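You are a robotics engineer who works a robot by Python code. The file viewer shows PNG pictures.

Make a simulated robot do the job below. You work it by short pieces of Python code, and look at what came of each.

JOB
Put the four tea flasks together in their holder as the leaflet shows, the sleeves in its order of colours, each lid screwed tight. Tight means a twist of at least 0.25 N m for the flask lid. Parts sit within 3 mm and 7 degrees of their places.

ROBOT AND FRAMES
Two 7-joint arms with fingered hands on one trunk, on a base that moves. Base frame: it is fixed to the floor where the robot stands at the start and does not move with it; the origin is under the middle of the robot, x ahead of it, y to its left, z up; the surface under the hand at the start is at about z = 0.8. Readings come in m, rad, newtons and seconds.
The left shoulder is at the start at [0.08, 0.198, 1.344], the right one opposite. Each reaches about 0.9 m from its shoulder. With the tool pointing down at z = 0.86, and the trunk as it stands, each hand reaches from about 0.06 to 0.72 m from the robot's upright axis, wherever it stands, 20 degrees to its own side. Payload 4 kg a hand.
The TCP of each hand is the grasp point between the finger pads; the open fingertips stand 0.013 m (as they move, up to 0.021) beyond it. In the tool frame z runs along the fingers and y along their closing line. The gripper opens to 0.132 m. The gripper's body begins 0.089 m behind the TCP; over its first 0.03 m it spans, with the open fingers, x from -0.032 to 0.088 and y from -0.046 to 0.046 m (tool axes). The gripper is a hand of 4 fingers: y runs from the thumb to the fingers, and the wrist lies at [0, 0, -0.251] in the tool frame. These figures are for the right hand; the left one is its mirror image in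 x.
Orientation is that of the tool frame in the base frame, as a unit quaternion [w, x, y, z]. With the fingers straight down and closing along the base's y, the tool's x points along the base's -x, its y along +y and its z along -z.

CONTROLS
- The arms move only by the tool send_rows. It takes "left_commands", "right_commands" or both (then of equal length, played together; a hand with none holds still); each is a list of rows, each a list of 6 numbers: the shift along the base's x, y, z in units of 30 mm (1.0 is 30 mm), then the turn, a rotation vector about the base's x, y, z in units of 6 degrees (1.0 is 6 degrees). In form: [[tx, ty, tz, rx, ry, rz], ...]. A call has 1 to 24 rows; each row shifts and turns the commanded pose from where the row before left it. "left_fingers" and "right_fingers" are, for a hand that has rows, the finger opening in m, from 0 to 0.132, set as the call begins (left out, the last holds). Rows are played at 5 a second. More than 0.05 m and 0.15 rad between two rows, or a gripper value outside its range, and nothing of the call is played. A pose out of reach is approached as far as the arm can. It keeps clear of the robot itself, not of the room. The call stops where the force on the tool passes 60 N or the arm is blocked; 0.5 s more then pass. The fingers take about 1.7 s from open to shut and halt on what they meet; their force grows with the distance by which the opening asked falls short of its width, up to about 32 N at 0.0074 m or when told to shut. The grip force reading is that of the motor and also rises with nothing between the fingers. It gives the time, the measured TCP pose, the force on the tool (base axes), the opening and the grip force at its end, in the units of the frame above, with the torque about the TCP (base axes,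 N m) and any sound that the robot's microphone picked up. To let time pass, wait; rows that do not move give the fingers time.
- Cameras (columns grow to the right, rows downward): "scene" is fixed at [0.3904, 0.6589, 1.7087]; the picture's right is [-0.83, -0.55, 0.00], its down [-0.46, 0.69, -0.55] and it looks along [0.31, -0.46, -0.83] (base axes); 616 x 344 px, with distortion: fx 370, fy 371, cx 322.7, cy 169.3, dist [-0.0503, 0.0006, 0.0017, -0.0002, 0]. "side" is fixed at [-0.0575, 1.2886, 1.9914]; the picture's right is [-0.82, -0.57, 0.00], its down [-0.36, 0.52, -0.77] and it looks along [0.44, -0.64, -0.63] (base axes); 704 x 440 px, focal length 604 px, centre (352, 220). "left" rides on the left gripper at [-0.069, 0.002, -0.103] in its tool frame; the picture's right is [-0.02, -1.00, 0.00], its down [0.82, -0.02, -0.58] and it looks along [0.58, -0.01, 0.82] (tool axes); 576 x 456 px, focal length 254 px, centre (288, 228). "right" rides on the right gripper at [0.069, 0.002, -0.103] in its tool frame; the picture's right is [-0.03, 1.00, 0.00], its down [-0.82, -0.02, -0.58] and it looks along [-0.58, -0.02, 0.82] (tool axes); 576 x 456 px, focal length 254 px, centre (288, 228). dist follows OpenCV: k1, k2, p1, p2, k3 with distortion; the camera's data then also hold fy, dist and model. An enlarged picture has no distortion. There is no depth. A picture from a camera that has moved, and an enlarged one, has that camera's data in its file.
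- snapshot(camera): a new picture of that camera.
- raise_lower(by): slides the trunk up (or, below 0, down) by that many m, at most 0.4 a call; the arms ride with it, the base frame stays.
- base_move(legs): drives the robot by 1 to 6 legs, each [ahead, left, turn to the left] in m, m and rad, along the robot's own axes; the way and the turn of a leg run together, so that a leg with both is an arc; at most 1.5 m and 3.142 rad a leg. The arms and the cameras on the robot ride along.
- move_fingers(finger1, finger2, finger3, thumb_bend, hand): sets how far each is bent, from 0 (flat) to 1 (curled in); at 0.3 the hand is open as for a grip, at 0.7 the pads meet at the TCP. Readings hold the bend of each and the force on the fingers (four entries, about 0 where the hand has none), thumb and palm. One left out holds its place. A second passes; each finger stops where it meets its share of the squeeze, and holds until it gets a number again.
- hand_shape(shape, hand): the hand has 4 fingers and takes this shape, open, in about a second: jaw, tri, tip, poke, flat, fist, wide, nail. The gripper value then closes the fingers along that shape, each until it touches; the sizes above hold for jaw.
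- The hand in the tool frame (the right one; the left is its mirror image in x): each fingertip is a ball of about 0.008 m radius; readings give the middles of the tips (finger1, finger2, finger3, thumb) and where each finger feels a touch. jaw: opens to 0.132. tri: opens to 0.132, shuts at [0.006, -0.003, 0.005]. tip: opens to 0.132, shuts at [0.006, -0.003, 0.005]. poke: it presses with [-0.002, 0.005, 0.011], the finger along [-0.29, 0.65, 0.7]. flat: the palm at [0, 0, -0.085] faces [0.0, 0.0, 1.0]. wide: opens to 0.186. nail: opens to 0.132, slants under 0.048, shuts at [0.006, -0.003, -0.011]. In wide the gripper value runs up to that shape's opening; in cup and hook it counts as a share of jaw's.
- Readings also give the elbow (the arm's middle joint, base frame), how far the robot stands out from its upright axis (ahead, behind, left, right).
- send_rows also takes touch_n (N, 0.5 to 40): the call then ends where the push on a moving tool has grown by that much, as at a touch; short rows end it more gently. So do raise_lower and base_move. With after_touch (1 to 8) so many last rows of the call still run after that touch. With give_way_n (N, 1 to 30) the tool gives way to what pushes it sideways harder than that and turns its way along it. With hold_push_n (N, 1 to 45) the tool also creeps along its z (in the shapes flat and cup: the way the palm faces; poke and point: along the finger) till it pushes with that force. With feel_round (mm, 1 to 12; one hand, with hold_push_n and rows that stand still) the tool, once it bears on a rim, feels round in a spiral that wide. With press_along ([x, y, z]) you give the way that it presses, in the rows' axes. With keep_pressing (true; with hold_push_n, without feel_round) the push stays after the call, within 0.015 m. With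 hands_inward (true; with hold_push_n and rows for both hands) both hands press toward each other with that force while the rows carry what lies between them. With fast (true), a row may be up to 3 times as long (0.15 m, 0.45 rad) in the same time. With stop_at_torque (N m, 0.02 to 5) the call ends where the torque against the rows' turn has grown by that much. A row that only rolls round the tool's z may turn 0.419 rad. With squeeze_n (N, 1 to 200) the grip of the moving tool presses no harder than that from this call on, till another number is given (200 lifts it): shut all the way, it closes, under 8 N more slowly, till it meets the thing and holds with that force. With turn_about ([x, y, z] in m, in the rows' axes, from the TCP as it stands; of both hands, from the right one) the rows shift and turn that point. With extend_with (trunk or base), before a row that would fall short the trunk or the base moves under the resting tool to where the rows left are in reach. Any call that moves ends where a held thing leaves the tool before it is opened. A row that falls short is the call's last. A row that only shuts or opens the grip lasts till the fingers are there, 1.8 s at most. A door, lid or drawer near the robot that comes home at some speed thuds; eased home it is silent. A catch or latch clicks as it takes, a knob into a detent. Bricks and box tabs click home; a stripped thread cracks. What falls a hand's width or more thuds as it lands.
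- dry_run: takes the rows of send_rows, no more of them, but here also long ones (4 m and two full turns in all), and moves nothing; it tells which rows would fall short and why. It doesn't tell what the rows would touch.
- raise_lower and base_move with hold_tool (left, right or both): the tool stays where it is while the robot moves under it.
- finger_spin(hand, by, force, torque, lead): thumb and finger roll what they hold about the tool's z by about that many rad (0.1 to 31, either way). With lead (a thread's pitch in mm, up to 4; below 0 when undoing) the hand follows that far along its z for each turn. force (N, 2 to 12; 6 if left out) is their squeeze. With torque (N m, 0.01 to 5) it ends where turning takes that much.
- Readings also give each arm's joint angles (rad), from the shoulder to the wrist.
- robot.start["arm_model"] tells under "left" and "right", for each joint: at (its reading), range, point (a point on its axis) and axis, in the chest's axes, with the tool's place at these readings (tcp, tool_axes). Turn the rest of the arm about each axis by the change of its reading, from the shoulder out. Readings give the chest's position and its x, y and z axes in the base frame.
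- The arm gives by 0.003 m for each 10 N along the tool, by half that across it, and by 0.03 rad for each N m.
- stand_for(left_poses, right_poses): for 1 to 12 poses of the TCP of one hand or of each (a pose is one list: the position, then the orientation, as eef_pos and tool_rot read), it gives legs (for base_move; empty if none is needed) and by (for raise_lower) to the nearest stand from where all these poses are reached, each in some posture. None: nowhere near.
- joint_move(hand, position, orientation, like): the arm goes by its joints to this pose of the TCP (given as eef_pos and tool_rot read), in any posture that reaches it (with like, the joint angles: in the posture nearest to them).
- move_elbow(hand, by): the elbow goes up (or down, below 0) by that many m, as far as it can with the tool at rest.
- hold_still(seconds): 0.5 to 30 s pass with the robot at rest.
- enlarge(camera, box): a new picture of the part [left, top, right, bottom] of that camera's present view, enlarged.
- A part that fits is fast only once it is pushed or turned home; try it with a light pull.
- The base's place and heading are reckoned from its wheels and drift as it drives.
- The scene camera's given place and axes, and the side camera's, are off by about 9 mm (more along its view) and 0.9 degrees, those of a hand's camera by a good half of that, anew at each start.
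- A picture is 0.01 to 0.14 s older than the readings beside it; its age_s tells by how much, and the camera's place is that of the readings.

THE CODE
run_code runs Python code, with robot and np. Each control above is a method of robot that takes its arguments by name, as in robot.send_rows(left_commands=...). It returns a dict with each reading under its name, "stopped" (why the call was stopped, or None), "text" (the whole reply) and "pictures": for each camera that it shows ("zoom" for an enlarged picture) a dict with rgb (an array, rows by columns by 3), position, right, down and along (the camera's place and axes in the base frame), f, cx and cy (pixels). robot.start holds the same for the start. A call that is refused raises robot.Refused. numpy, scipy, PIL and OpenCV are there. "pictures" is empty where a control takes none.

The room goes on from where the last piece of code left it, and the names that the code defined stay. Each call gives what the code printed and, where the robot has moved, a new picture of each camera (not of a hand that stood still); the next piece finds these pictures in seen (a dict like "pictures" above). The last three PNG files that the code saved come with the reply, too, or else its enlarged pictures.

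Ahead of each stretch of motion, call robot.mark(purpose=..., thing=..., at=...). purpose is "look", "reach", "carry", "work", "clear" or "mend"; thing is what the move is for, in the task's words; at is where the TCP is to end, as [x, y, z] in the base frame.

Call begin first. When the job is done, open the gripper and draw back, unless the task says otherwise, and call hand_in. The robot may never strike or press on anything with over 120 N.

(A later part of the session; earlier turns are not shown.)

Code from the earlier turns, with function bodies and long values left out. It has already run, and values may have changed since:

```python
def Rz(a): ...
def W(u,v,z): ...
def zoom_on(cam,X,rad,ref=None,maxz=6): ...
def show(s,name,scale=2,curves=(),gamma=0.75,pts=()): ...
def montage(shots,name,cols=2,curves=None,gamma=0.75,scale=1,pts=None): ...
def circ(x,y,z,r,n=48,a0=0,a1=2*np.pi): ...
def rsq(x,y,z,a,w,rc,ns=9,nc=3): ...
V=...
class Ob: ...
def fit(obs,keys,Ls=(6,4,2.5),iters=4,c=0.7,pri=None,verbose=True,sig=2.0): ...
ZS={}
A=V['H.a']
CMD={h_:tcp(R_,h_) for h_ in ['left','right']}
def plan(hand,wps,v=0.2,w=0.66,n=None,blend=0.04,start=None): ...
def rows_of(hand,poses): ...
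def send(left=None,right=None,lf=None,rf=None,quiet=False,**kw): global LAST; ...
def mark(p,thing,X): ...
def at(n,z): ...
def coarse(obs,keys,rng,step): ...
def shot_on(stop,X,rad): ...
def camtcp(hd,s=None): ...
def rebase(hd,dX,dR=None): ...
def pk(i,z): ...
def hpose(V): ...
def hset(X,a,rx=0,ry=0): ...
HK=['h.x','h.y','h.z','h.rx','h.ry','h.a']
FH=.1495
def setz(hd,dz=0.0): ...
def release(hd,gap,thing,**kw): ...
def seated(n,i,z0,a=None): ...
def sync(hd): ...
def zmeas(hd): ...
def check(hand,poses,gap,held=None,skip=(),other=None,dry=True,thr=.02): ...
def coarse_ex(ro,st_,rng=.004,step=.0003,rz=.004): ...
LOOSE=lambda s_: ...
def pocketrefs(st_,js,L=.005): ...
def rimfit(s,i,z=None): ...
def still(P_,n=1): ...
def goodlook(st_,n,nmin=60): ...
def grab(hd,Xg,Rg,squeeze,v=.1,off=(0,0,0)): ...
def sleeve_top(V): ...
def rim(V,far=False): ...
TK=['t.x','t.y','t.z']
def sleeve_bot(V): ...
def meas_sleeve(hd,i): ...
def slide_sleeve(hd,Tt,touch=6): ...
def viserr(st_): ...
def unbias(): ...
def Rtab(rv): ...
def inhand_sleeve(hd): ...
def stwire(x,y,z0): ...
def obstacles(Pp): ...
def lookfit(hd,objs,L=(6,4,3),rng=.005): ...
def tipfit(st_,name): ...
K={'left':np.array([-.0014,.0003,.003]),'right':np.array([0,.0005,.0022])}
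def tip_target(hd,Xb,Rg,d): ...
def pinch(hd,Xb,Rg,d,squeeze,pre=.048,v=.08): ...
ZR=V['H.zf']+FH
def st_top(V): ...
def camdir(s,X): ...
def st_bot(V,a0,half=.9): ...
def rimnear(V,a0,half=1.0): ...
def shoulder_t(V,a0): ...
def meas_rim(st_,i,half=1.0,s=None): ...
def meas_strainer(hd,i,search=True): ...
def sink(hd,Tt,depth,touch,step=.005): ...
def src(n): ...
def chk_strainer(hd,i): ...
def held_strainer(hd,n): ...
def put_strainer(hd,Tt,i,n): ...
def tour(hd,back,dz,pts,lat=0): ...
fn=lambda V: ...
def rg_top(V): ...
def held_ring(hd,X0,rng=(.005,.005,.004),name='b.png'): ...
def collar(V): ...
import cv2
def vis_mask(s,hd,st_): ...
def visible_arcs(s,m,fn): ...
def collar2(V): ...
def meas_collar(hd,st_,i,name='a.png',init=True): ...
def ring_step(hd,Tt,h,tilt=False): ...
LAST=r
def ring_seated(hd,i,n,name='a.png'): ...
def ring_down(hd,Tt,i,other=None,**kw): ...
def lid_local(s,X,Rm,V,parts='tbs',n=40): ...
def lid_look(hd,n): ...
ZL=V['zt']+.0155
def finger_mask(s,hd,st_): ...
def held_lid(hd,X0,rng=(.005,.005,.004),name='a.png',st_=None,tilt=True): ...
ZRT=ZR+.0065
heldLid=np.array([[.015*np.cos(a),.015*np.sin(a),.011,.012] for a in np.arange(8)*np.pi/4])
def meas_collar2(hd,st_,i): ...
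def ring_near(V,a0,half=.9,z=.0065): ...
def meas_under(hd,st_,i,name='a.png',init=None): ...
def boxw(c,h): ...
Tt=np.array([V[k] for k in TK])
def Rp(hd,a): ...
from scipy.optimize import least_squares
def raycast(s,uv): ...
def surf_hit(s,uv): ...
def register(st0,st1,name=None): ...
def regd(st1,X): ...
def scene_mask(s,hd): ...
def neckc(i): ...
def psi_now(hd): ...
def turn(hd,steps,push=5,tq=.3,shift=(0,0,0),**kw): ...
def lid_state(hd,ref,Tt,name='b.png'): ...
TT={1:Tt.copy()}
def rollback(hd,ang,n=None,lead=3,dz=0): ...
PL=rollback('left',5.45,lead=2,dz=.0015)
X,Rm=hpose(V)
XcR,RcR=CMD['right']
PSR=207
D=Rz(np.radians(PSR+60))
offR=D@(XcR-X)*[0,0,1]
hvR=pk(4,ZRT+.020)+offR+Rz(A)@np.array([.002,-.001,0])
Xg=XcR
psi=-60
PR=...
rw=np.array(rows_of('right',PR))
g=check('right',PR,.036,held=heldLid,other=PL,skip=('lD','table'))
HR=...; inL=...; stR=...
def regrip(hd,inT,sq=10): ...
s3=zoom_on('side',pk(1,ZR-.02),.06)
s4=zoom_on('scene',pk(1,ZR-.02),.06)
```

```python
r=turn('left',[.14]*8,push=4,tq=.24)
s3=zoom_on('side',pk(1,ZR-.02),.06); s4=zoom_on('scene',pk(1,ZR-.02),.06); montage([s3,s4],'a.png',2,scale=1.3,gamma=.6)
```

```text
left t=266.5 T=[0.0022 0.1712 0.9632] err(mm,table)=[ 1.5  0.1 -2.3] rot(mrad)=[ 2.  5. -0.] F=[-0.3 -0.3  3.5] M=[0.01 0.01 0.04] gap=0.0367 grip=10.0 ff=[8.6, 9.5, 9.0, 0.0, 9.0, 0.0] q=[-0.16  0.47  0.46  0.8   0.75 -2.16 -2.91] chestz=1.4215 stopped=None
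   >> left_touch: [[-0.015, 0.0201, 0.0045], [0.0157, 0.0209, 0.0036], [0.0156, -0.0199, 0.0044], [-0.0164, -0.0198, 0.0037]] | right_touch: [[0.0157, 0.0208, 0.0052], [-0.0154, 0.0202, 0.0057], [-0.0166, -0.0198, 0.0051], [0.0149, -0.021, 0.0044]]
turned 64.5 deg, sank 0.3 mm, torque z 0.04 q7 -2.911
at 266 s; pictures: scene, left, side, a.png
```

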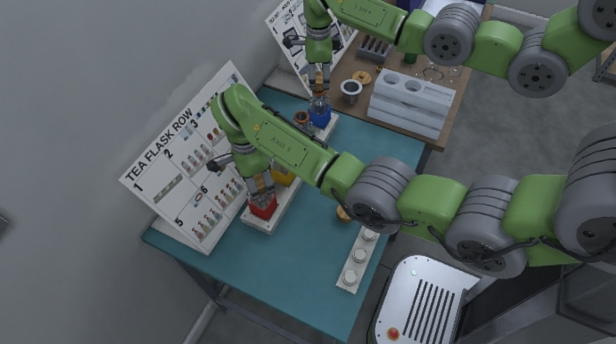

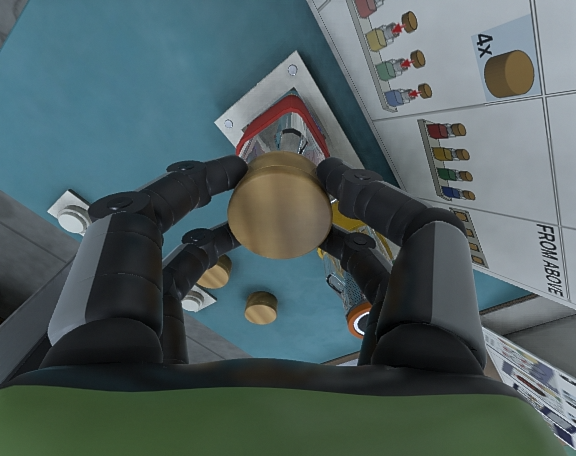

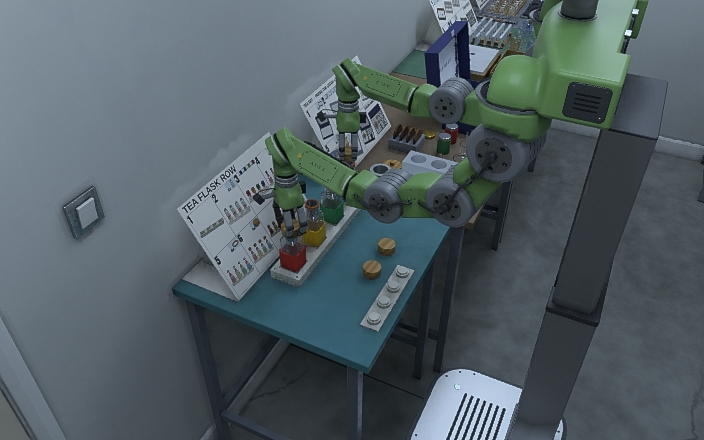

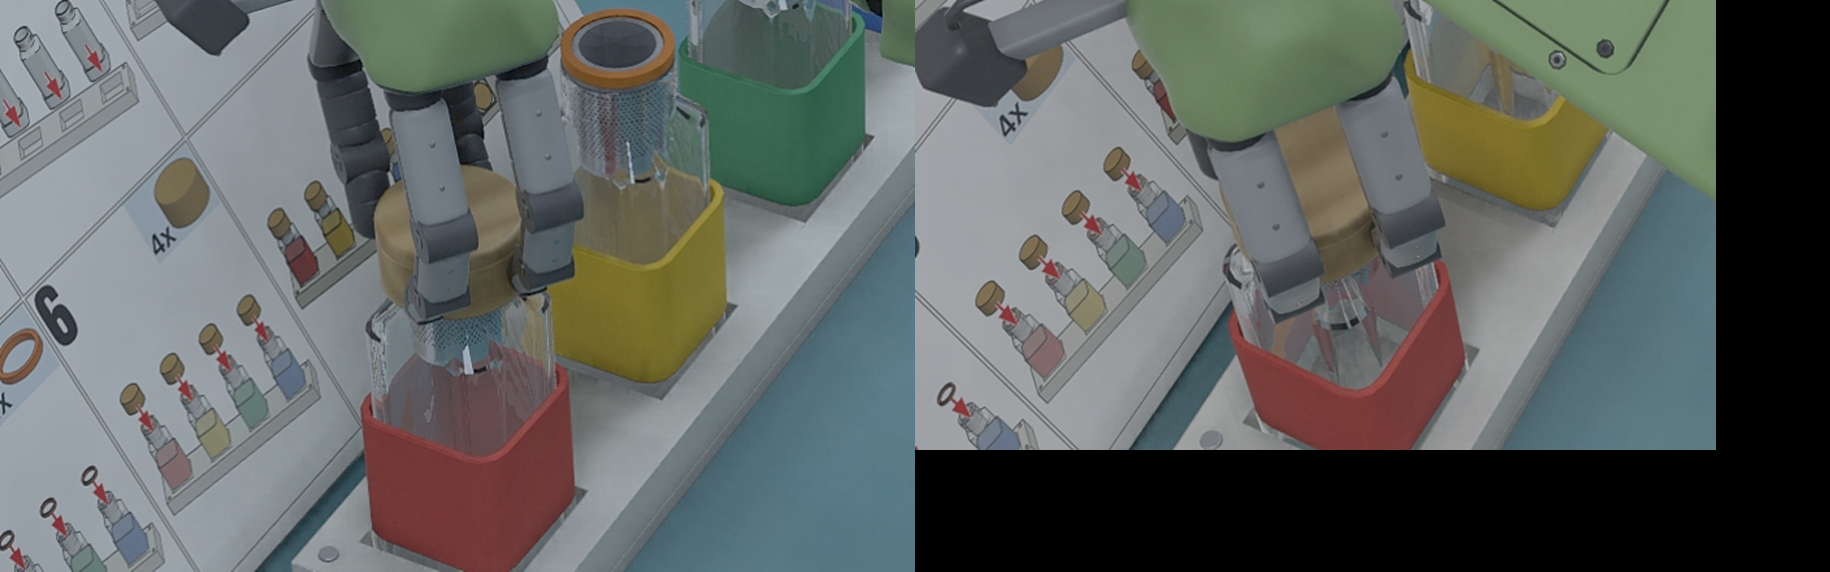

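```python
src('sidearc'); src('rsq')
def shoulder_full(V): return [rsq(V['t.x'],V['t.y'],V['t.z']+.117-FH,V['t.a'],V['fl.wb'],V['fl.rb'])]
def meas_under2(hd,st_,i,name='a.png'):
    s2=shot_on(st_,pk(i,ZR-.01),.045); a0=camdir(s2,pk(i,ZR)); X,Rm=hpose(V); m=finger_mask(s2,hd,st_)
    for z in np.linspace(0,V['ld.h'],8): cv2.fillPoly(m,[np.round(s2.proj(circ(0,0,z,V['ld.R']+.0002)@Rm.T+X)).astype(np.int32)],1)
    s1=shot_on(st_,pk(i,ZR+.004)+.015*np.array([np.cos(a0),np.sin(a0),0]),.02); m1=np.zeros(s1.rgb.shape[:2],np.uint8)
    for z in np.linspace(0,V['ld.h'],8): cv2.fillPoly(m1,[np.round(s1.proj(circ(0,0,z,V['ld.R']+.0002)@Rm.T+X)).astype(np.int32)],1)
    rgb=cv2.GaussianBlur(s1.rgb.astype(float),(0,0),1); f=(rgb[...,0]-rgb[...,2])/(rgb[...,0]+rgb[...,2]+10); org=((f>.25)&(rgb[...,0]>1.2*rgb[...,1])&(m1==0)).astype(np.uint8)
    n,lab,stt,_=cv2.connectedComponentsWithStats(org); org=lab==1+np.argmax(stt[1:,4]); pts=[(x,np.argmax(org[:,x])-.5) for x in range(org.shape[1]) if org[:,x].sum()>=3]; pts=np.array(pts)[3:-3]
    p,d=raycast(s1,pts); Xs=p+d*((ZR+.0018-p[2])/d[:,2])[:,None]
    sol=least_squares(lambda c:(np.hypot(*(Xs[:,:2]-c).T)-V['rg.ro'])*1e4,pk(i,0)[:2],loss='soft_l1',x_scale=1e-3); Tr=np.r_[sol.x,ZR]
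    print('ring: n',len(pts),'res mm',np.median(np.abs(sol.fun)).round(2)/10,'vs nominal',np.round(Rz(-A)@(Tr-pk(i,ZR))*1000,1),'lid vs ring',np.round(Rz(-A)@(X-Tr-[0,0,.0065])*1000,2))
    V['t.x'],V['t.y'],V['t.z']=Tr; V['t.a']=A
    return Tr,s1,s2,m
V.update(HR); Tr,s1,s2,m=meas_under2('right',stR,4)
montage([s1,s2],'a.png',2,[ring_near(V,camdir(s1,pk(4,ZR)))[1:2],shoulder_full(V)+[circ(V['t.x'],V['t.y'],ZR,.0203)]],scale=1.65,gamma=.6)
```

```text
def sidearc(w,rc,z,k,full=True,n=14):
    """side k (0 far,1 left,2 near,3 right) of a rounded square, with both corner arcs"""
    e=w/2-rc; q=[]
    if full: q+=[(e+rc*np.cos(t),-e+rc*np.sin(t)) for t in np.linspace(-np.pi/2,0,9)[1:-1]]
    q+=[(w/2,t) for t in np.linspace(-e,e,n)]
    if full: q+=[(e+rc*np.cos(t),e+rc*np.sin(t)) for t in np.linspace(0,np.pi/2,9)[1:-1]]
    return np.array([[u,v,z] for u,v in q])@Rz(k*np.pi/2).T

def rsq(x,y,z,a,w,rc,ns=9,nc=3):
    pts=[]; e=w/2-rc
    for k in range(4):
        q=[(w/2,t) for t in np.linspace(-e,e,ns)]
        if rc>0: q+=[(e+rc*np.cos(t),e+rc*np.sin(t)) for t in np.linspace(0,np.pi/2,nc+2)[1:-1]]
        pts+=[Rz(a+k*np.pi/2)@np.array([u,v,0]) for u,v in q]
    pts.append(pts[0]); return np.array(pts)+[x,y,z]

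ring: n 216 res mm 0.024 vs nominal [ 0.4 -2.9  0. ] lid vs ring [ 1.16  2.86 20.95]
at 266 s; pictures: a.png
```

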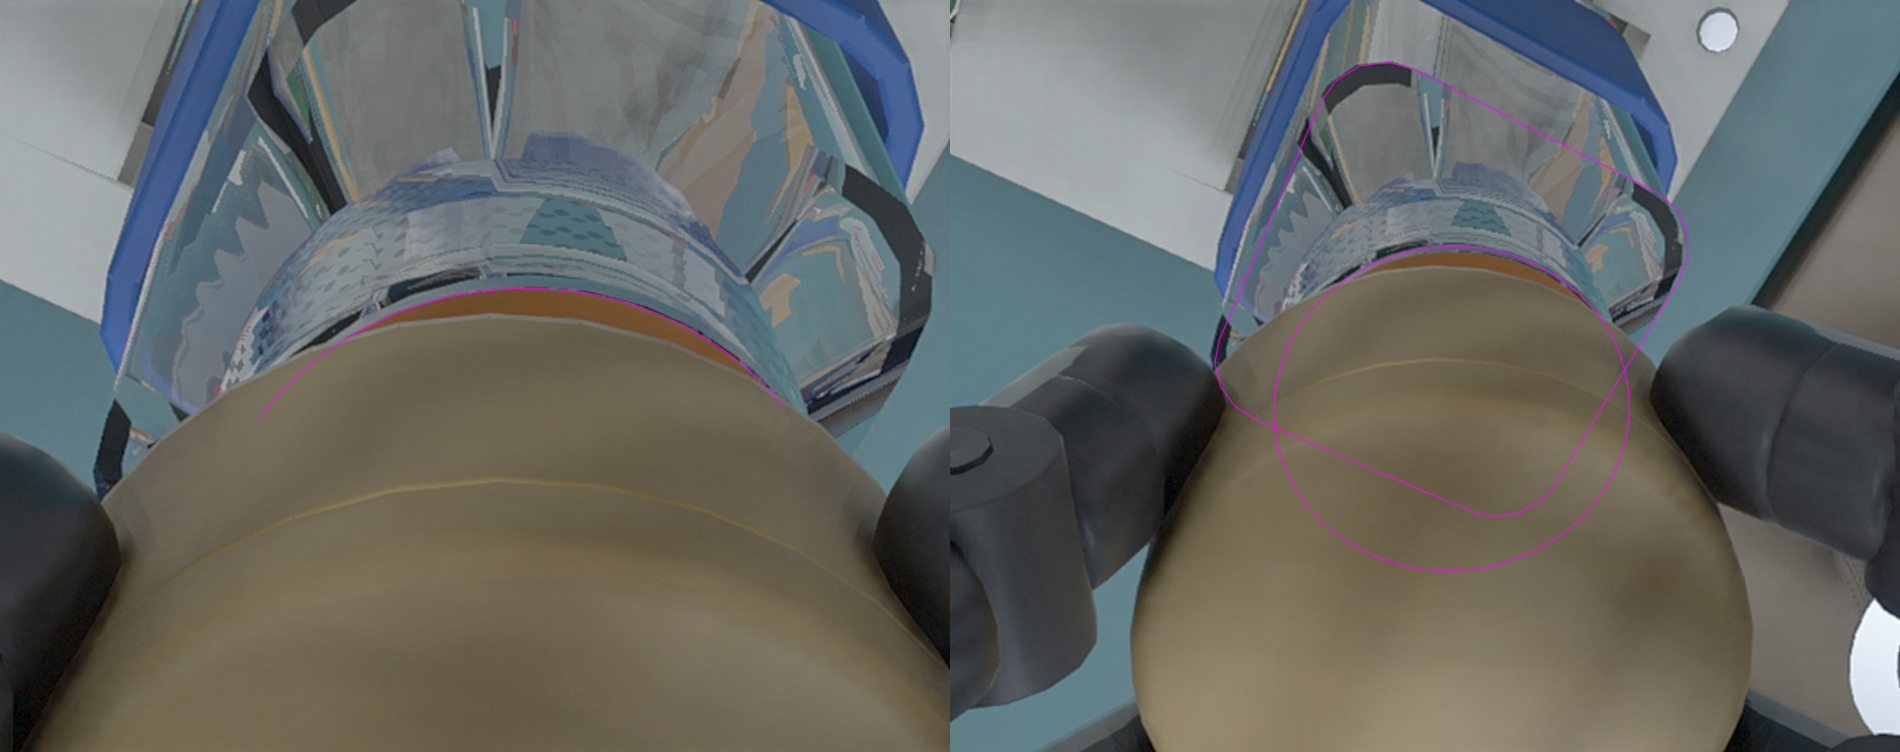

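```python
def corners(V):
    e=V['fl.wb']/2-V['fl.rb']; t=np.linspace(-.15,np.pi/2+.15,16); C=np.c_[e+V['fl.rb']*np.cos(t),e+V['fl.rb']*np.sin(t),0*t]
    return [C@Rz(V['t.a']+k*np.pi/2).T+[V['t.x'],V['t.y'],V['t.z']+.117-FH] for k in range(4)]
def meas_shoulder(hd,st_,i,init,name='a.png',rng=.0021):
    s2=shot_on(st_,pk(i,ZR-.02),.042); X,Rm=hpose(V); m=finger_mask(s2,hd,st_)
    for z in np.linspace(0,V['ld.h'],8): cv2.fillPoly(m,[np.round(s2.proj(circ(0,0,z,V['ld.R']+.0008)@Rm.T+X)).astype(np.int32)],1)
    V['t.x'],V['t.y'],V['t.z']=init; V['t.a']=A
    o=Ob(s2,visible_arcs(s2,m,corners)); coarse([o],['t.x','t.y','t.a'],[rng,rng,.045],[.0003,.0003,.015])
    o=Ob(s2,visible_arcs(s2,m,corners)); sd=fit([o],TK+['t.a'],Ls=(4,3,2),verbose=False,pri={'t.z':(ZR,.0008),'t.a':(A,.04)})
    Tn=np.array([V[k] for k in TK]); print('shoulder',len(o.res()),np.median(np.abs(o.res())).round(2),'vs nominal',np.round(Rz(-A)@(Tn-pk(i,ZR))*1000,1),'turn',round(np.degrees(V['t.a']-A),1),'sd',np.round([1000*sd[k] for k in TK],2),'| lid vs neck',np.round(Rz(-A)@(X-Tn-[0,0,.0065])*1000,2))
    if name: show(s2,name,2,o.fn(V),gamma=.6)
    return Tn
V.update(HR); Tn=meas_shoulder('right',stR,4,Tr)
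```

```text
shoulder 32 0.6 vs nominal [-0.  -2.3 -0.1] turn -0.3 sd [0.14 0.19 0.64] | lid vs neck [ 1.55  2.3  21.07]
at 266 s; pictures: a.png
```

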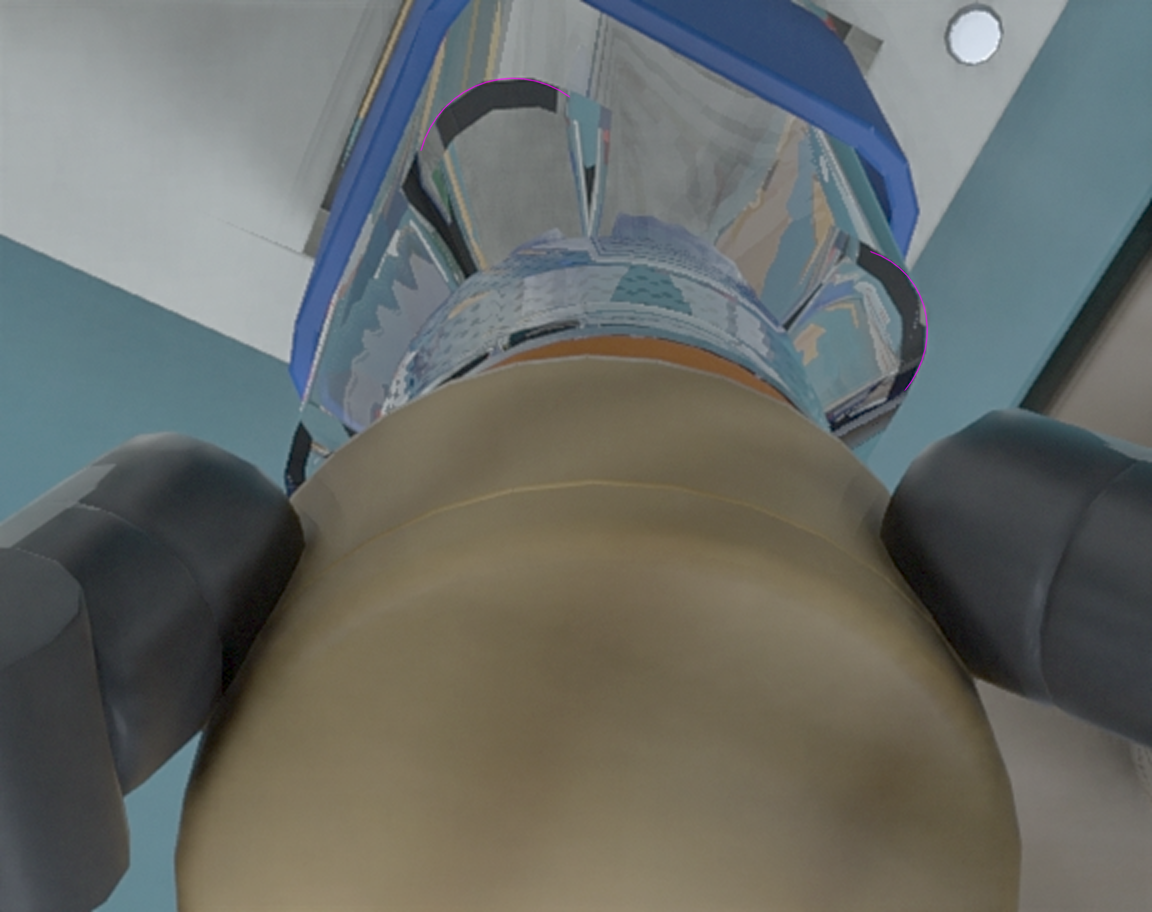

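```python
V.update(HR); TT[4]=.35*Tr+.65*Tn; X=hpose(V)[0]; Xc,Rc=CMD['right']; tR=Xc+(TT[4]+[0,0,.0065+.004]-X)
PR=plan('right',[(np.r_[tR[:2],(Xc[2]+tR[2])/2],Rc,.004),(tR,Rc)],n=6)
PL=rollback('left',5.6,lead=2,dz=.0025)
g=check('left',PL,.052,other=PR,skip=('lA',))
if g:
    mark('work','lid',CMD['left'][0]); r=send(left=PL,right=PR,lf=.052,fast=True,squeeze_n=10)
    stL=lid_state('left','l98',TT[1]); register('l98',stL); print('lid vs ring',np.round(Rz(-A)@(regd(stL,hpose(V)[0])-TT[1]-[0,0,.0065])*1000,2))
    Xc,Rc=camtcp('left',ZS[stL,'full']); inL=Rc.T@(hpose(V)[0]-Xc)-K['left']
    stR=lid_state('right',None,TT[4],name=None); Tn=meas_shoulder('right',stR,4,TT[4],rng=.0036); HR={k:V[k] for k in HK}
```

```text
clear left 17 rows {'f1': (0.007, 3), 'sA': (0.0091, 17), 'r1': (0.0091, 17)}
arm left: column 0.151 (row 12, end 0.155) ikerr 0.1 limit j4 0.04 elbow z 1.20 q [-0.16  0.4   1.02  0.07  0.57 -1.8   2.5 ]
arm right: column 0.143 (row 3, end 0.143) ikerr 0.0 limit j7 0.21 elbow z 1.25 q [ 0.07  0.32  0.97  0.34  2.47  2.01 -2.77]
   arm-arm 0.196 (row 12)
dry: every row is in reach
left t=270.3 T=[0.003  0.1714 0.9654] err(mm,table)=[ 2.3  0.3 -2.3] rot(mrad)=[4. 0. 8.] F=[0.  0.7 0.4] M=[-0.01 -0.01  0.  ] gap=0.0508 grip=0.0 ff=[0.0, 0.0, 0.0, 0.0, 0.0, 0.0] q=[-0.16  0.42  1.04  0.02  0.55 -1.77  2.5 ] chestz=1.4225 stopped=None
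right t=270.3 T=[ 0.0005 -0.174   0.9855] err(mm,table)=[-0.1  1.2  1.7] rot(mrad)=[ 5. -3.  4.] F=[ 0.2  0.7 -0.1] M=[0.01 0.04 0.  ] gap=0.0361 grip=6.8 ff=[6.3, 6.2, 6.3, 0.0, 6.2, 0.0] q=[ 0.07  0.3   1.    0.35  2.47  2.02 -2.79] chestz=1.4225 stopped=None
   >> right_touch: [[0.0161, 0.0204, 0.0045], [-0.0148, 0.0198, 0.0049], [-0.0159, -0.0199, 0.0054], [0.0153, -0.0203, 0.005]]
lid 101 0.23 bottom in tool (mm, less K) [ 0.83 -0.12 20.37] tilt [-0.002  0.002] sd [ 0.2  0.1  0.2 14.3 18.5]
lid vs ring (readings) [  0.08   0.85 -21.12]
register 151 med px 0.35 extra [-0.4  0.1  1.1] [ 1.7  2.  -4.2]
lid vs ring [ -0.63   1.48 -19.87]
lid 93 0.2 bottom in tool (mm, less K) [-1.34  0.39 20.67] tilt [ 0.003 -0.006] sd [ 0.2  0.2  0.2 17.5 16.5]
lid vs ring (readings) [-1.34 -0.69  3.62]
shoulder 31 0.48 vs nominal [-0.6 -2.8 -0.2] turn -0.3 sd [0.14 0.18 0.6 ] | lid vs neck [-0.6  -0.36  3.7 ]
at 270 s; pictures: scene, right, left, side, b.png, a.png
```

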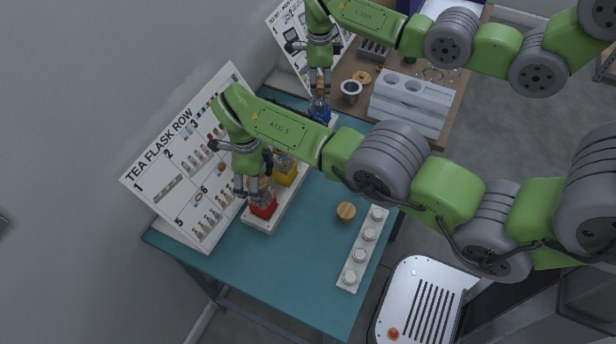

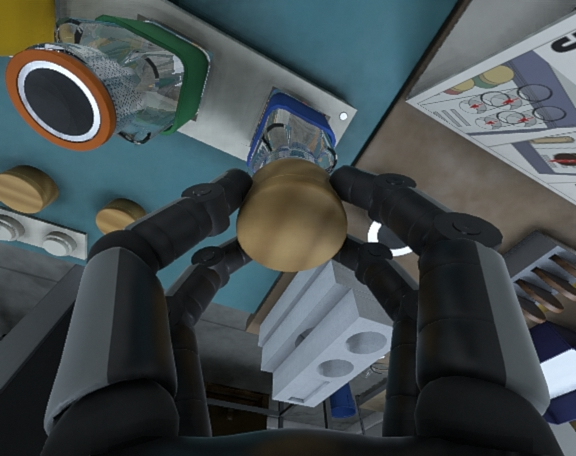

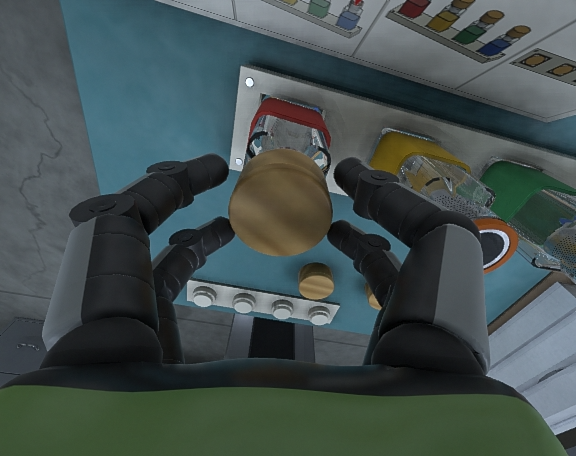

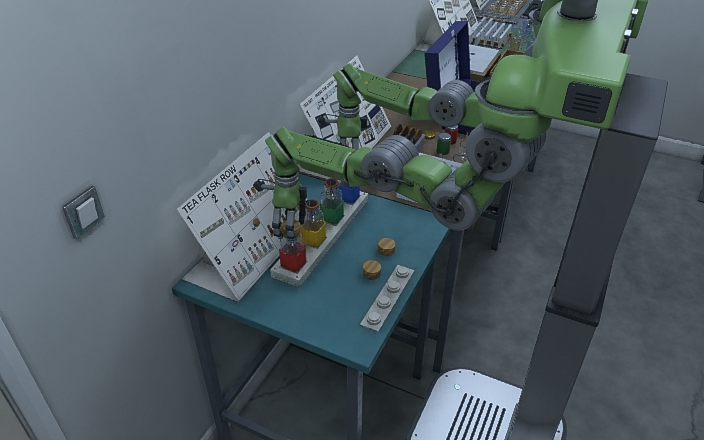

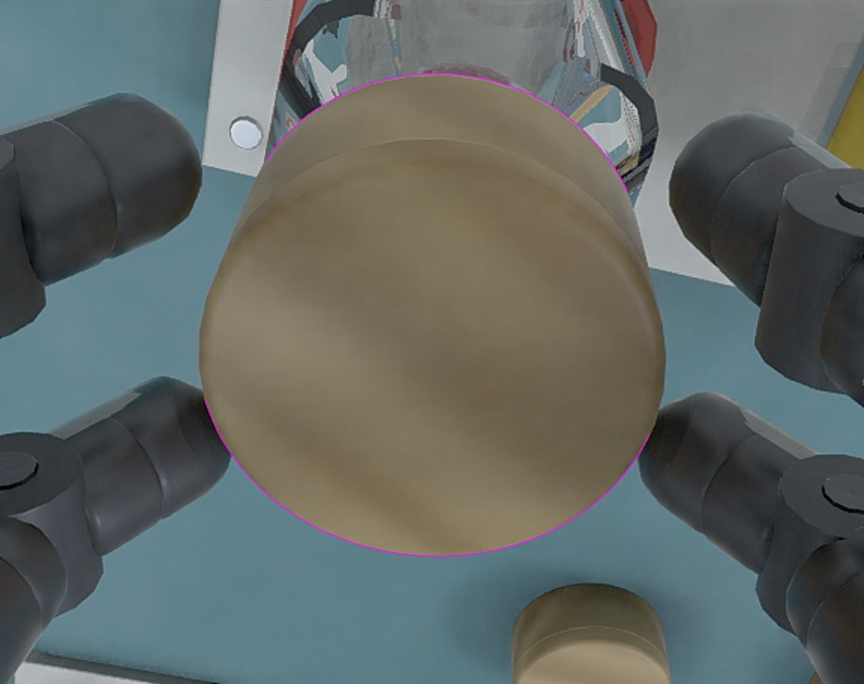

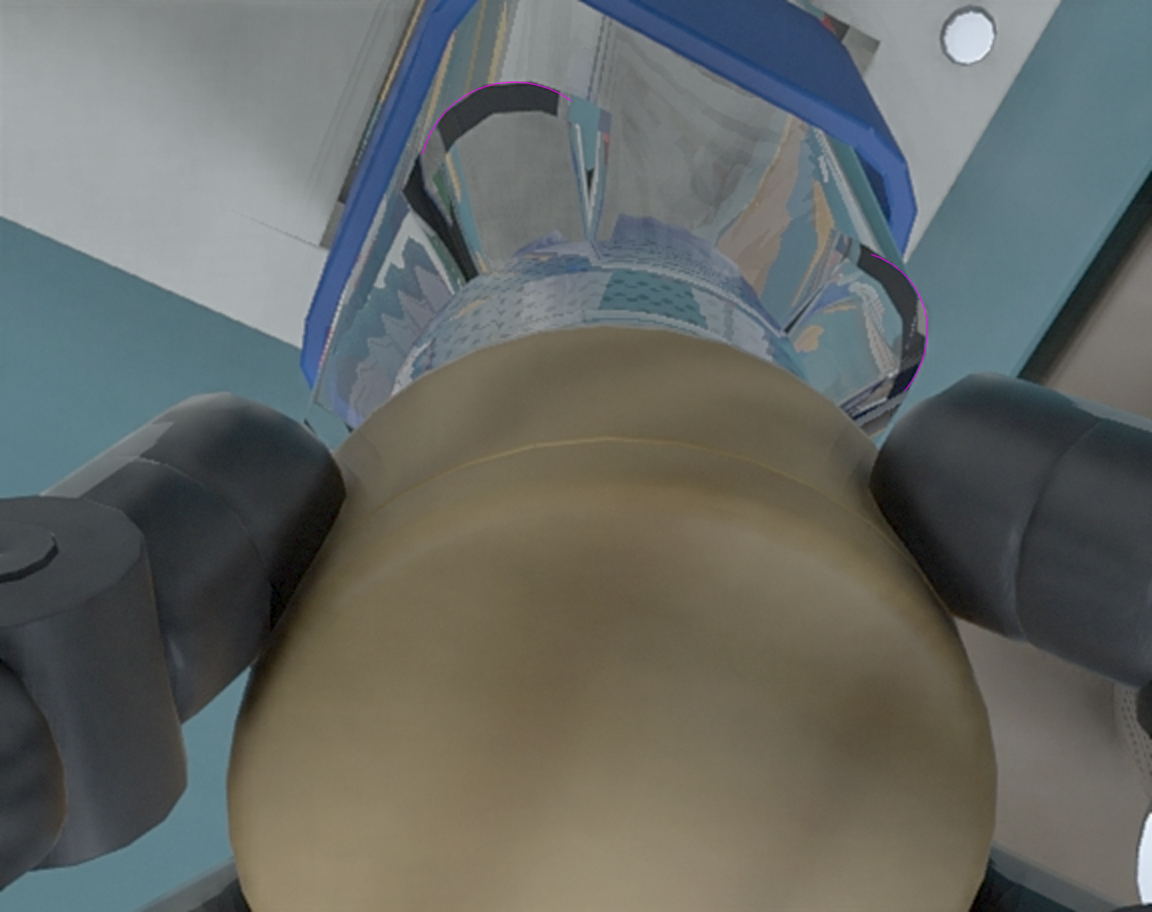

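```python
def side_lid(i,X0,cam='side',name=None):
    s=zoom_on(cam,pk(i,ZR),.03); hset(X0,A); o=Ob(s,lambda V:lid_local(s,*hpose(V),V,'tb')); return s,o
sS0=zoom_on('side',pk(1,ZR-.01),.03)
r=regrip('left',inL)
r=turn('left',[.08]+[.2]*23,push=4,tq=.22)
stL=lid_state('left','l98',TT[1])
sS1=zoom_on('side',pk(1,ZR-.01),.03); montage([sS0,sS1],'a.png',2,scale=1.35,gamma=.6)
```

```text
left t=271.6 T=[0.0021 0.1713 0.9622] err(mm,table)=[ 1.2  0.4 -4.2] rot(mrad)=[ 4.  2. -0.] F=[ 0.2  0.7 -0.2] M=[-0.   -0.07 -0.01] gap=0.0337 grip=7.2 ff=[6.4, 6.0, 6.1, 0.0, 6.2, 0.0] q=[-0.16  0.4   1.03  0.06  0.56 -1.8   2.5 ] chestz=1.4187 stopped=None
   >> left_touch: [[-0.017, 0.0204, 0.0051], [0.0152, 0.0194, 0.0049], [0.0156, -0.0204, 0.0045], [-0.0156, -0.0203, 0.005]] | right_touch: [[0.0158, 0.0203, 0.0051], [-0.015, 0.0199, 0.0051], [-0.0161, -0.02, 0.0052], [0.015, -0.0206, 0.0055]]
left t=274.9 T=[0.0014 0.1708 0.9613] err(mm,table)=[ 0.6  0.  -5.1] rot(mrad)=[  -0.    4. 2265.] F=[ 0.4 -0.3  0.7] M=[ 0.01 -0.01  0.02] gap=0.0333 grip=10.4 ff=[11.3, 10.3, 15.4, 0.1, 15.3, 0.1] q=[-0.16  0.38  0.86  0.36  0.64 -1.95  0.16] chestz=1.4186 stopped=stopped in row 15 (left hand): the torque grew by the amount asked; the commanded pose is now the measured one
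   >> left_touch: [[-0.0154, 0.0196, 0.0055], [0.015, 0.0196, 0.0057], [0.0157, -0.0206, 0.0053], [-0.0172, -0.0193, 0.0044]] | right_touch: [[0.0157, 0.0204, 0.0047], [-0.0146, 0.0209, 0.0055], [-0.016, -0.0207, 0.0048], [0.0148, -0.0205, 0.0055]] | stopped in row 15 (left hand): the torque grew by the amount asked; the commanded pose is now the measured one
turned 138.4 deg, sank 1.5 mm, torque z 0.02 q7 0.157
lid 91 0.19 bottom in tool (mm, less K) [-0.33 -0.53 17.96] tilt [-0.006  0.   ] sd [ 0.2  0.2  0.2 17.5 18. ]
lid vs ring (readings) [ -2.02  -0.98 -20.49]
at 275 s; pictures: scene, left, side, b.png, a.png
```

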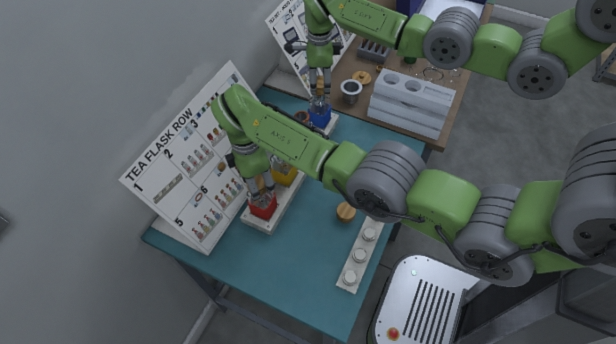

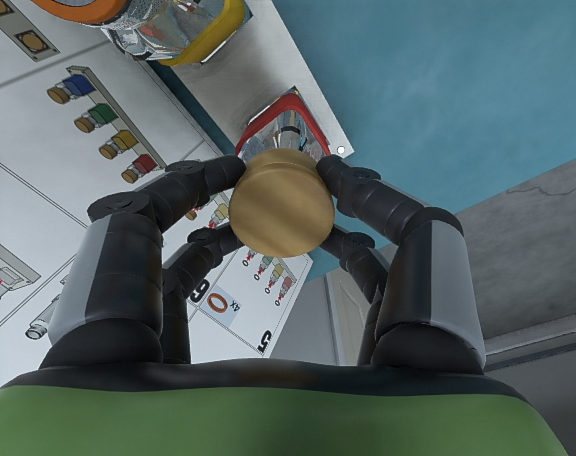

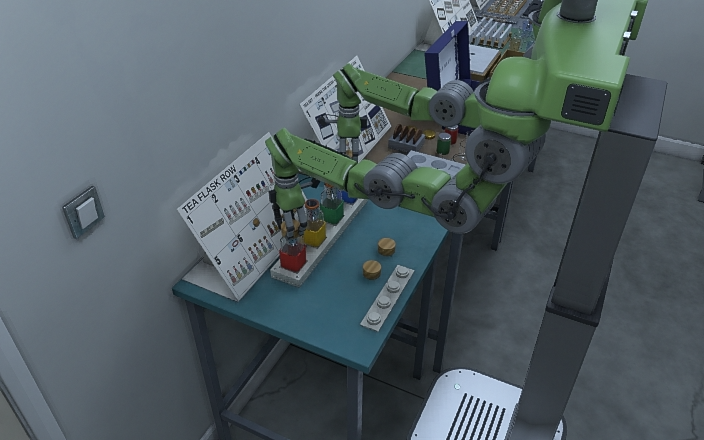

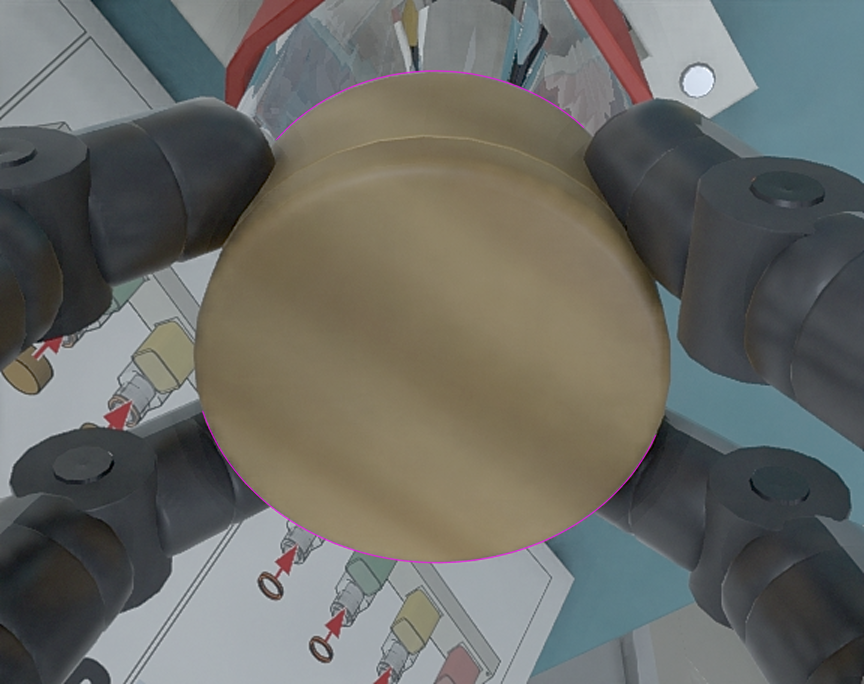

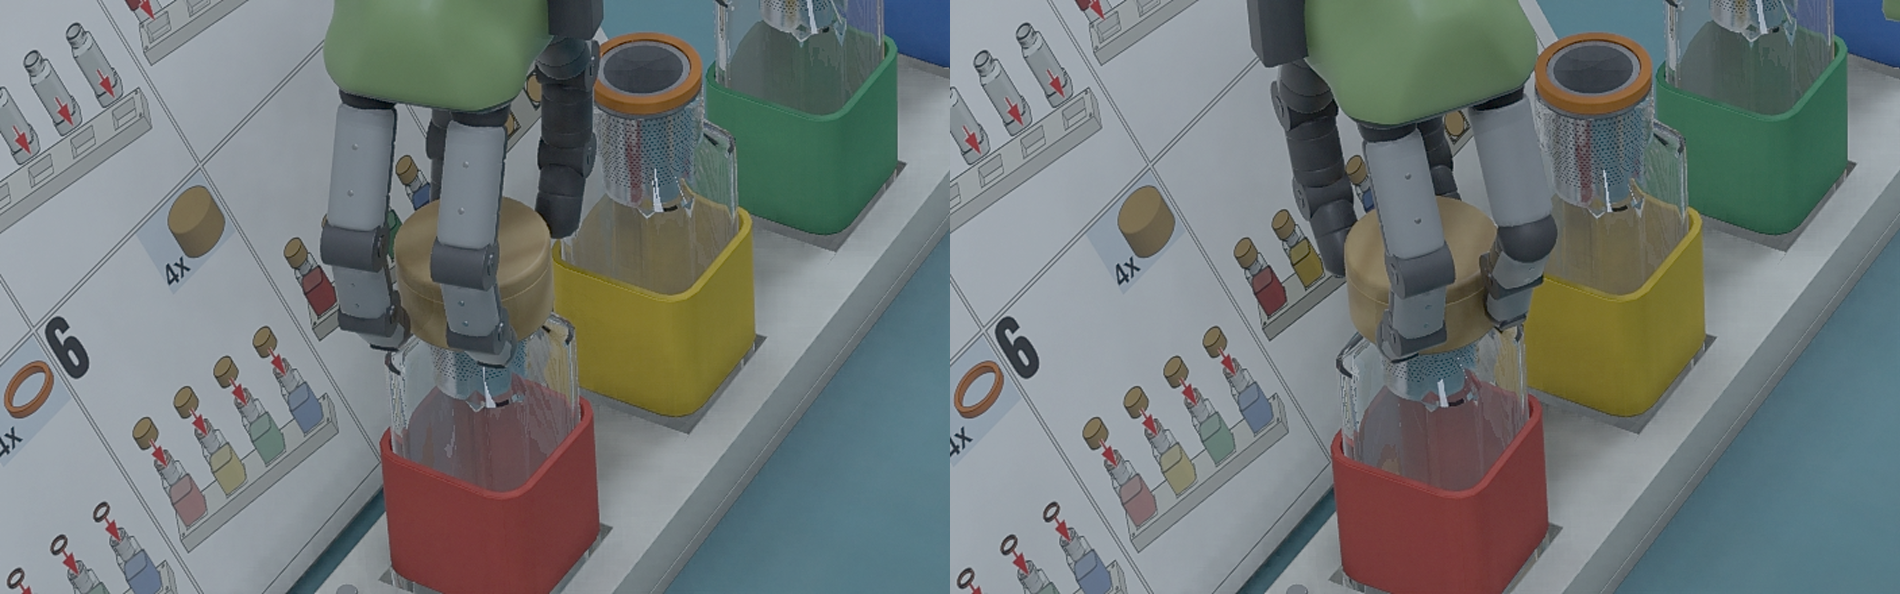

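```python
sync('left'); q0=LAST['left_joint angles'][6]
r=turn('left',[.035]*14,push=4,tq=.36); sync('left')
stL=lid_state('left','l98',TT[1])
```

```text
left t=276.4 T=[0.0014 0.1707 0.961 ] err(mm,table)=[-0.3 -0.5 -0.1] rot(mrad)=[  0.   3. 382.] F=[-0.7  0.2  0. ] M=[-0.02  0.03  0.3 ] gap=0.0333 grip=9.7 ff=[10.2, 12.6, 12.1, 0.1, 17.4, 0.0] q=[-0.16  0.38  0.85  0.37  0.64 -1.96  0.05] chestz=1.4186 stopped=stopped in row 5 (left hand): the torque grew by the amount asked; the commanded pose is now the measured one
   >> left_touch: [[-0.0161, 0.0216, 0.006], [0.0156, 0.0191, 0.0053], [0.0142, -0.0223, 0.0051], [-0.0158, -0.0198, 0.005]] | right_touch: [[0.0164, 0.021, 0.0049], [-0.0145, 0.0205, 0.0047], [-0.0159, -0.0199, 0.0047], [0.0148, -0.0207, 0.0047]] | stopped in row 5 (left hand): the torque grew by the amount asked; the commanded pose is now the measured one
turned 6.2 deg, sank 0.6 mm, torque z 0.3 q7 0.051
lid 91 0.18 bottom in tool (mm, less K) [-0.1  -0.37 17.75] tilt [-0.009  0.003] sd [ 0.2  0.2  0.2 17.2 18.2]
lid vs ring (readings) [ -1.55  -0.69 -21.19]
at 276 s; pictures: scene, left, side, b.png
```

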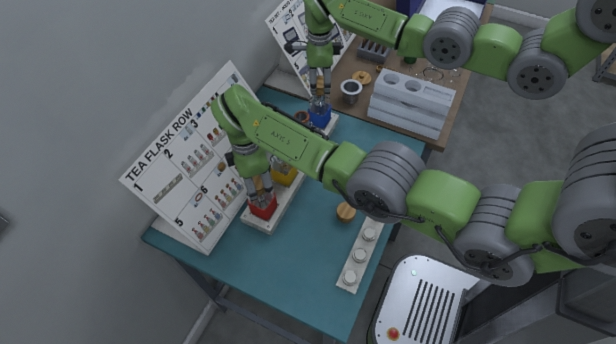

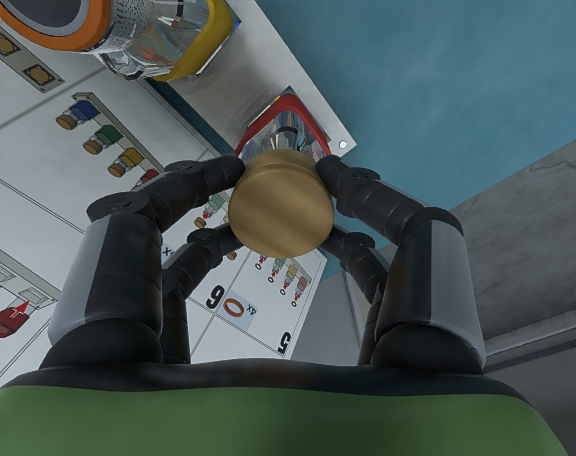

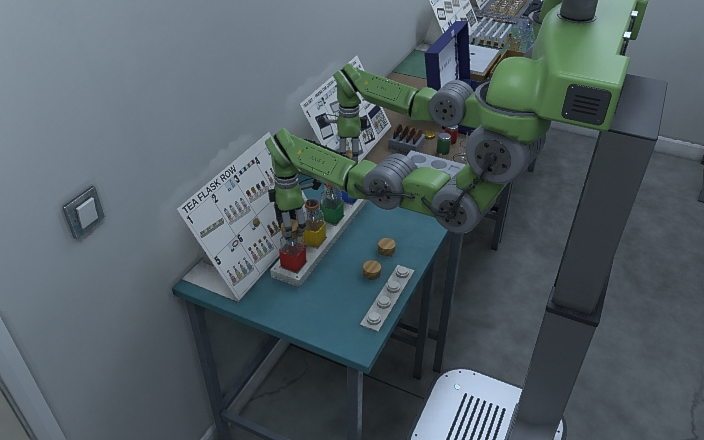

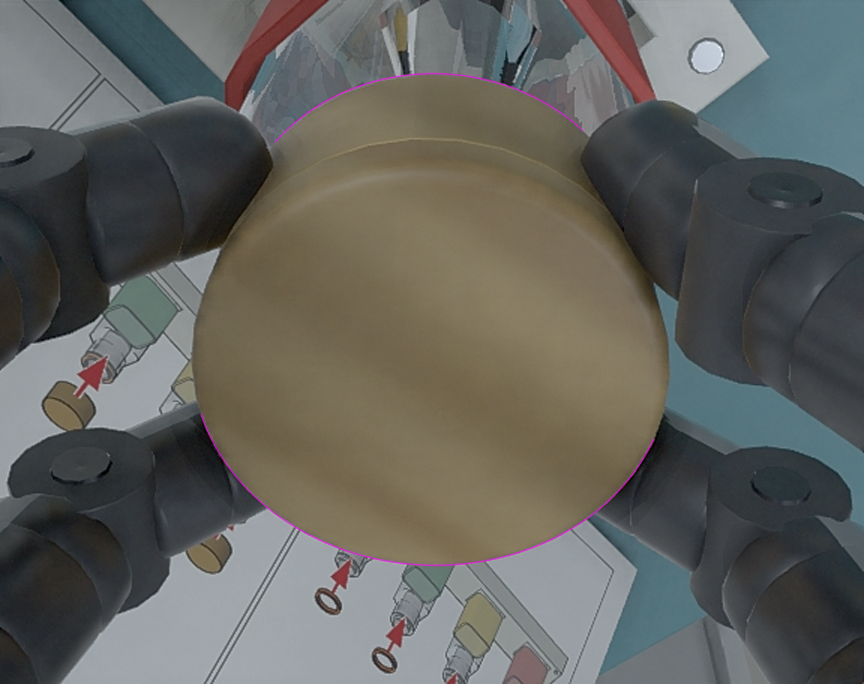

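```python
seated('lA',1,ZRT-.021); print(psi_now('left'))
r=release('left',.064,'lid'); sync('left'); ps=psi_now('left')
RgL=Rp('left',90); XhL=tip_target('left',at('lB',ZL+.042),RgL,[0,0,1])
PL=still(plan('left',[(CMD['left'][0]+[0,0,.04],Rp('left',ps+2),.02),(W(-.1,.135,.99),Rp('left',70),.06),(XhL+[0,0,.04],Rp('left',88),.03),(XhL,RgL)],v=.21))
g=check('left',PL,.064)
if g:
    mark('reach','lid',XhL-[0,0,.042]); r=send(left=PL); dL=lid_look('left','lB')
def lid_down(hd,i,shift):
    Xc,Rc=CMD[hd]; z0=zmeas(hd); e=z0-Xc[2]; h0=V['h.z']-V['t.z']-.0065
    first=(Xc+Rz(A)@np.array(shift)/1000-[0,0,.0005],Rc); n=int(np.ceil((h0+.019)/.004)); P_=[first]+[(first[0]-[0,0,.004*(j+1)],Rc) for j in range(n)]
    mark('carry','lid',first[0]-[0,0,h0+.011]); r=send(**{hd:P_},touch_n=4,squeeze_n=10)
    if r['stopped']: setz(hd,-e)
    dep=(z0-zmeas(hd))-h0; print('lid bottom below ring top (mm)',round(dep*1000,1))
    st_=lid_state(hd,None,TT[i],name=None); meas_shoulder(hd,st_,i,np.r_[hpose(V)[0][:2],ZR]); return dep
V.update(HR); V['t.z']=Tn[2]; dep=lid_down('right',4,(.7,.15,0))
```

```text
47.405928224651824
   >> right_touch: [[0.0161, 0.0216, 0.0047], [-0.0149, 0.0196, 0.0056], [-0.0156, -0.0198, 0.0049], [0.015, -0.0202, 0.0049]]
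clear left 11 rows {'f1': (0.0112, 1), 'sA': (0.0131, 1), 'r1': (0.0131, 1), 'lA': (0.005, 4)}
arm left: column 0.050 (row 6, end 0.073) ikerr 0.1 limit j3 0.21 elbow z 1.19 q [-0.48 -0.46  1.31  0.59  0.54 -1.74  1.01]
   arm-arm 0.149 (row 8)
dry: every row is in reach
left t=280.9 T=[-0.1988  0.0809  0.8617] err(mm,table)=[0.3 0.  0.9] rot(mrad)=[0. 0. 5.] F=[-0.1 -0.5 -0.1] M=[-0.01  0.04 -0.03] gap=0.0641 grip=0.0 ff=[0.0, 0.0, 0.0, 0.0, 0.1, 0.1] q=[-0.49 -0.46  1.33  0.55  0.52 -1.71  1.01] chestz=1.4241 stopped=None
   >> right_touch: [[0.0164, 0.0211, 0.0047], [-0.0149, 0.0197, 0.0051], [-0.0162, -0.0199, 0.0047], [0.0148, -0.02, 0.0049]]
lB 121 0.13 extra [-1.3  2.1  1.8]
   seen err [-0.4  1.9  1.5]
right t=282.8 T=[ 0.001  -0.1743  0.9716] err(mm,table)=[-0.3  0.8 12.3] rot(mrad)=[ 5. -3.  4.] F=[0.1 0.3 1. ] M=[0.03 0.02 0.01] gap=0.0353 grip=7.7 ff=[7.7, 7.0, 7.5, 0.1, 6.9, 0.0] q=[ 0.07  0.32  0.95  0.33  2.51  1.95 -2.75] chestz=1.4241 stopped=stopped in row 7 (right hand): the force on the tool changed by as much as was asked; the commanded pose now lies on the row's line, as far along as the tool got
   >> right_touch: [[0.0162, 0.0208, 0.0054], [-0.0147, 0.0207, 0.0049], [-0.0163, -0.0195, 0.0058], [0.0149, -0.0202, 0.0049]] | stopped in row 7 (right hand): the force on the tool changed by as much as was asked; the commanded pose now lies on the row's line, as far along as the tool got
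lid bottom below ring top (mm) 11.2
lid 93 0.2 bottom in tool (mm, less K) [-1.38  0.37 20.66] tilt [ 0.005 -0.011] sd [ 0.2  0.2  0.2 17.5 16.2]
lid vs ring (readings) [ -0.15  -0.29 -12.01]
shoulder 22 0.53 vs nominal [-0.2 -2.9 -0.1] turn -0.6 sd [0.22 0.19 0.78] | lid vs neck [  0.21   0.05 -12.  ]
at 283 s; pictures: scene, right, left, side, a.png
```

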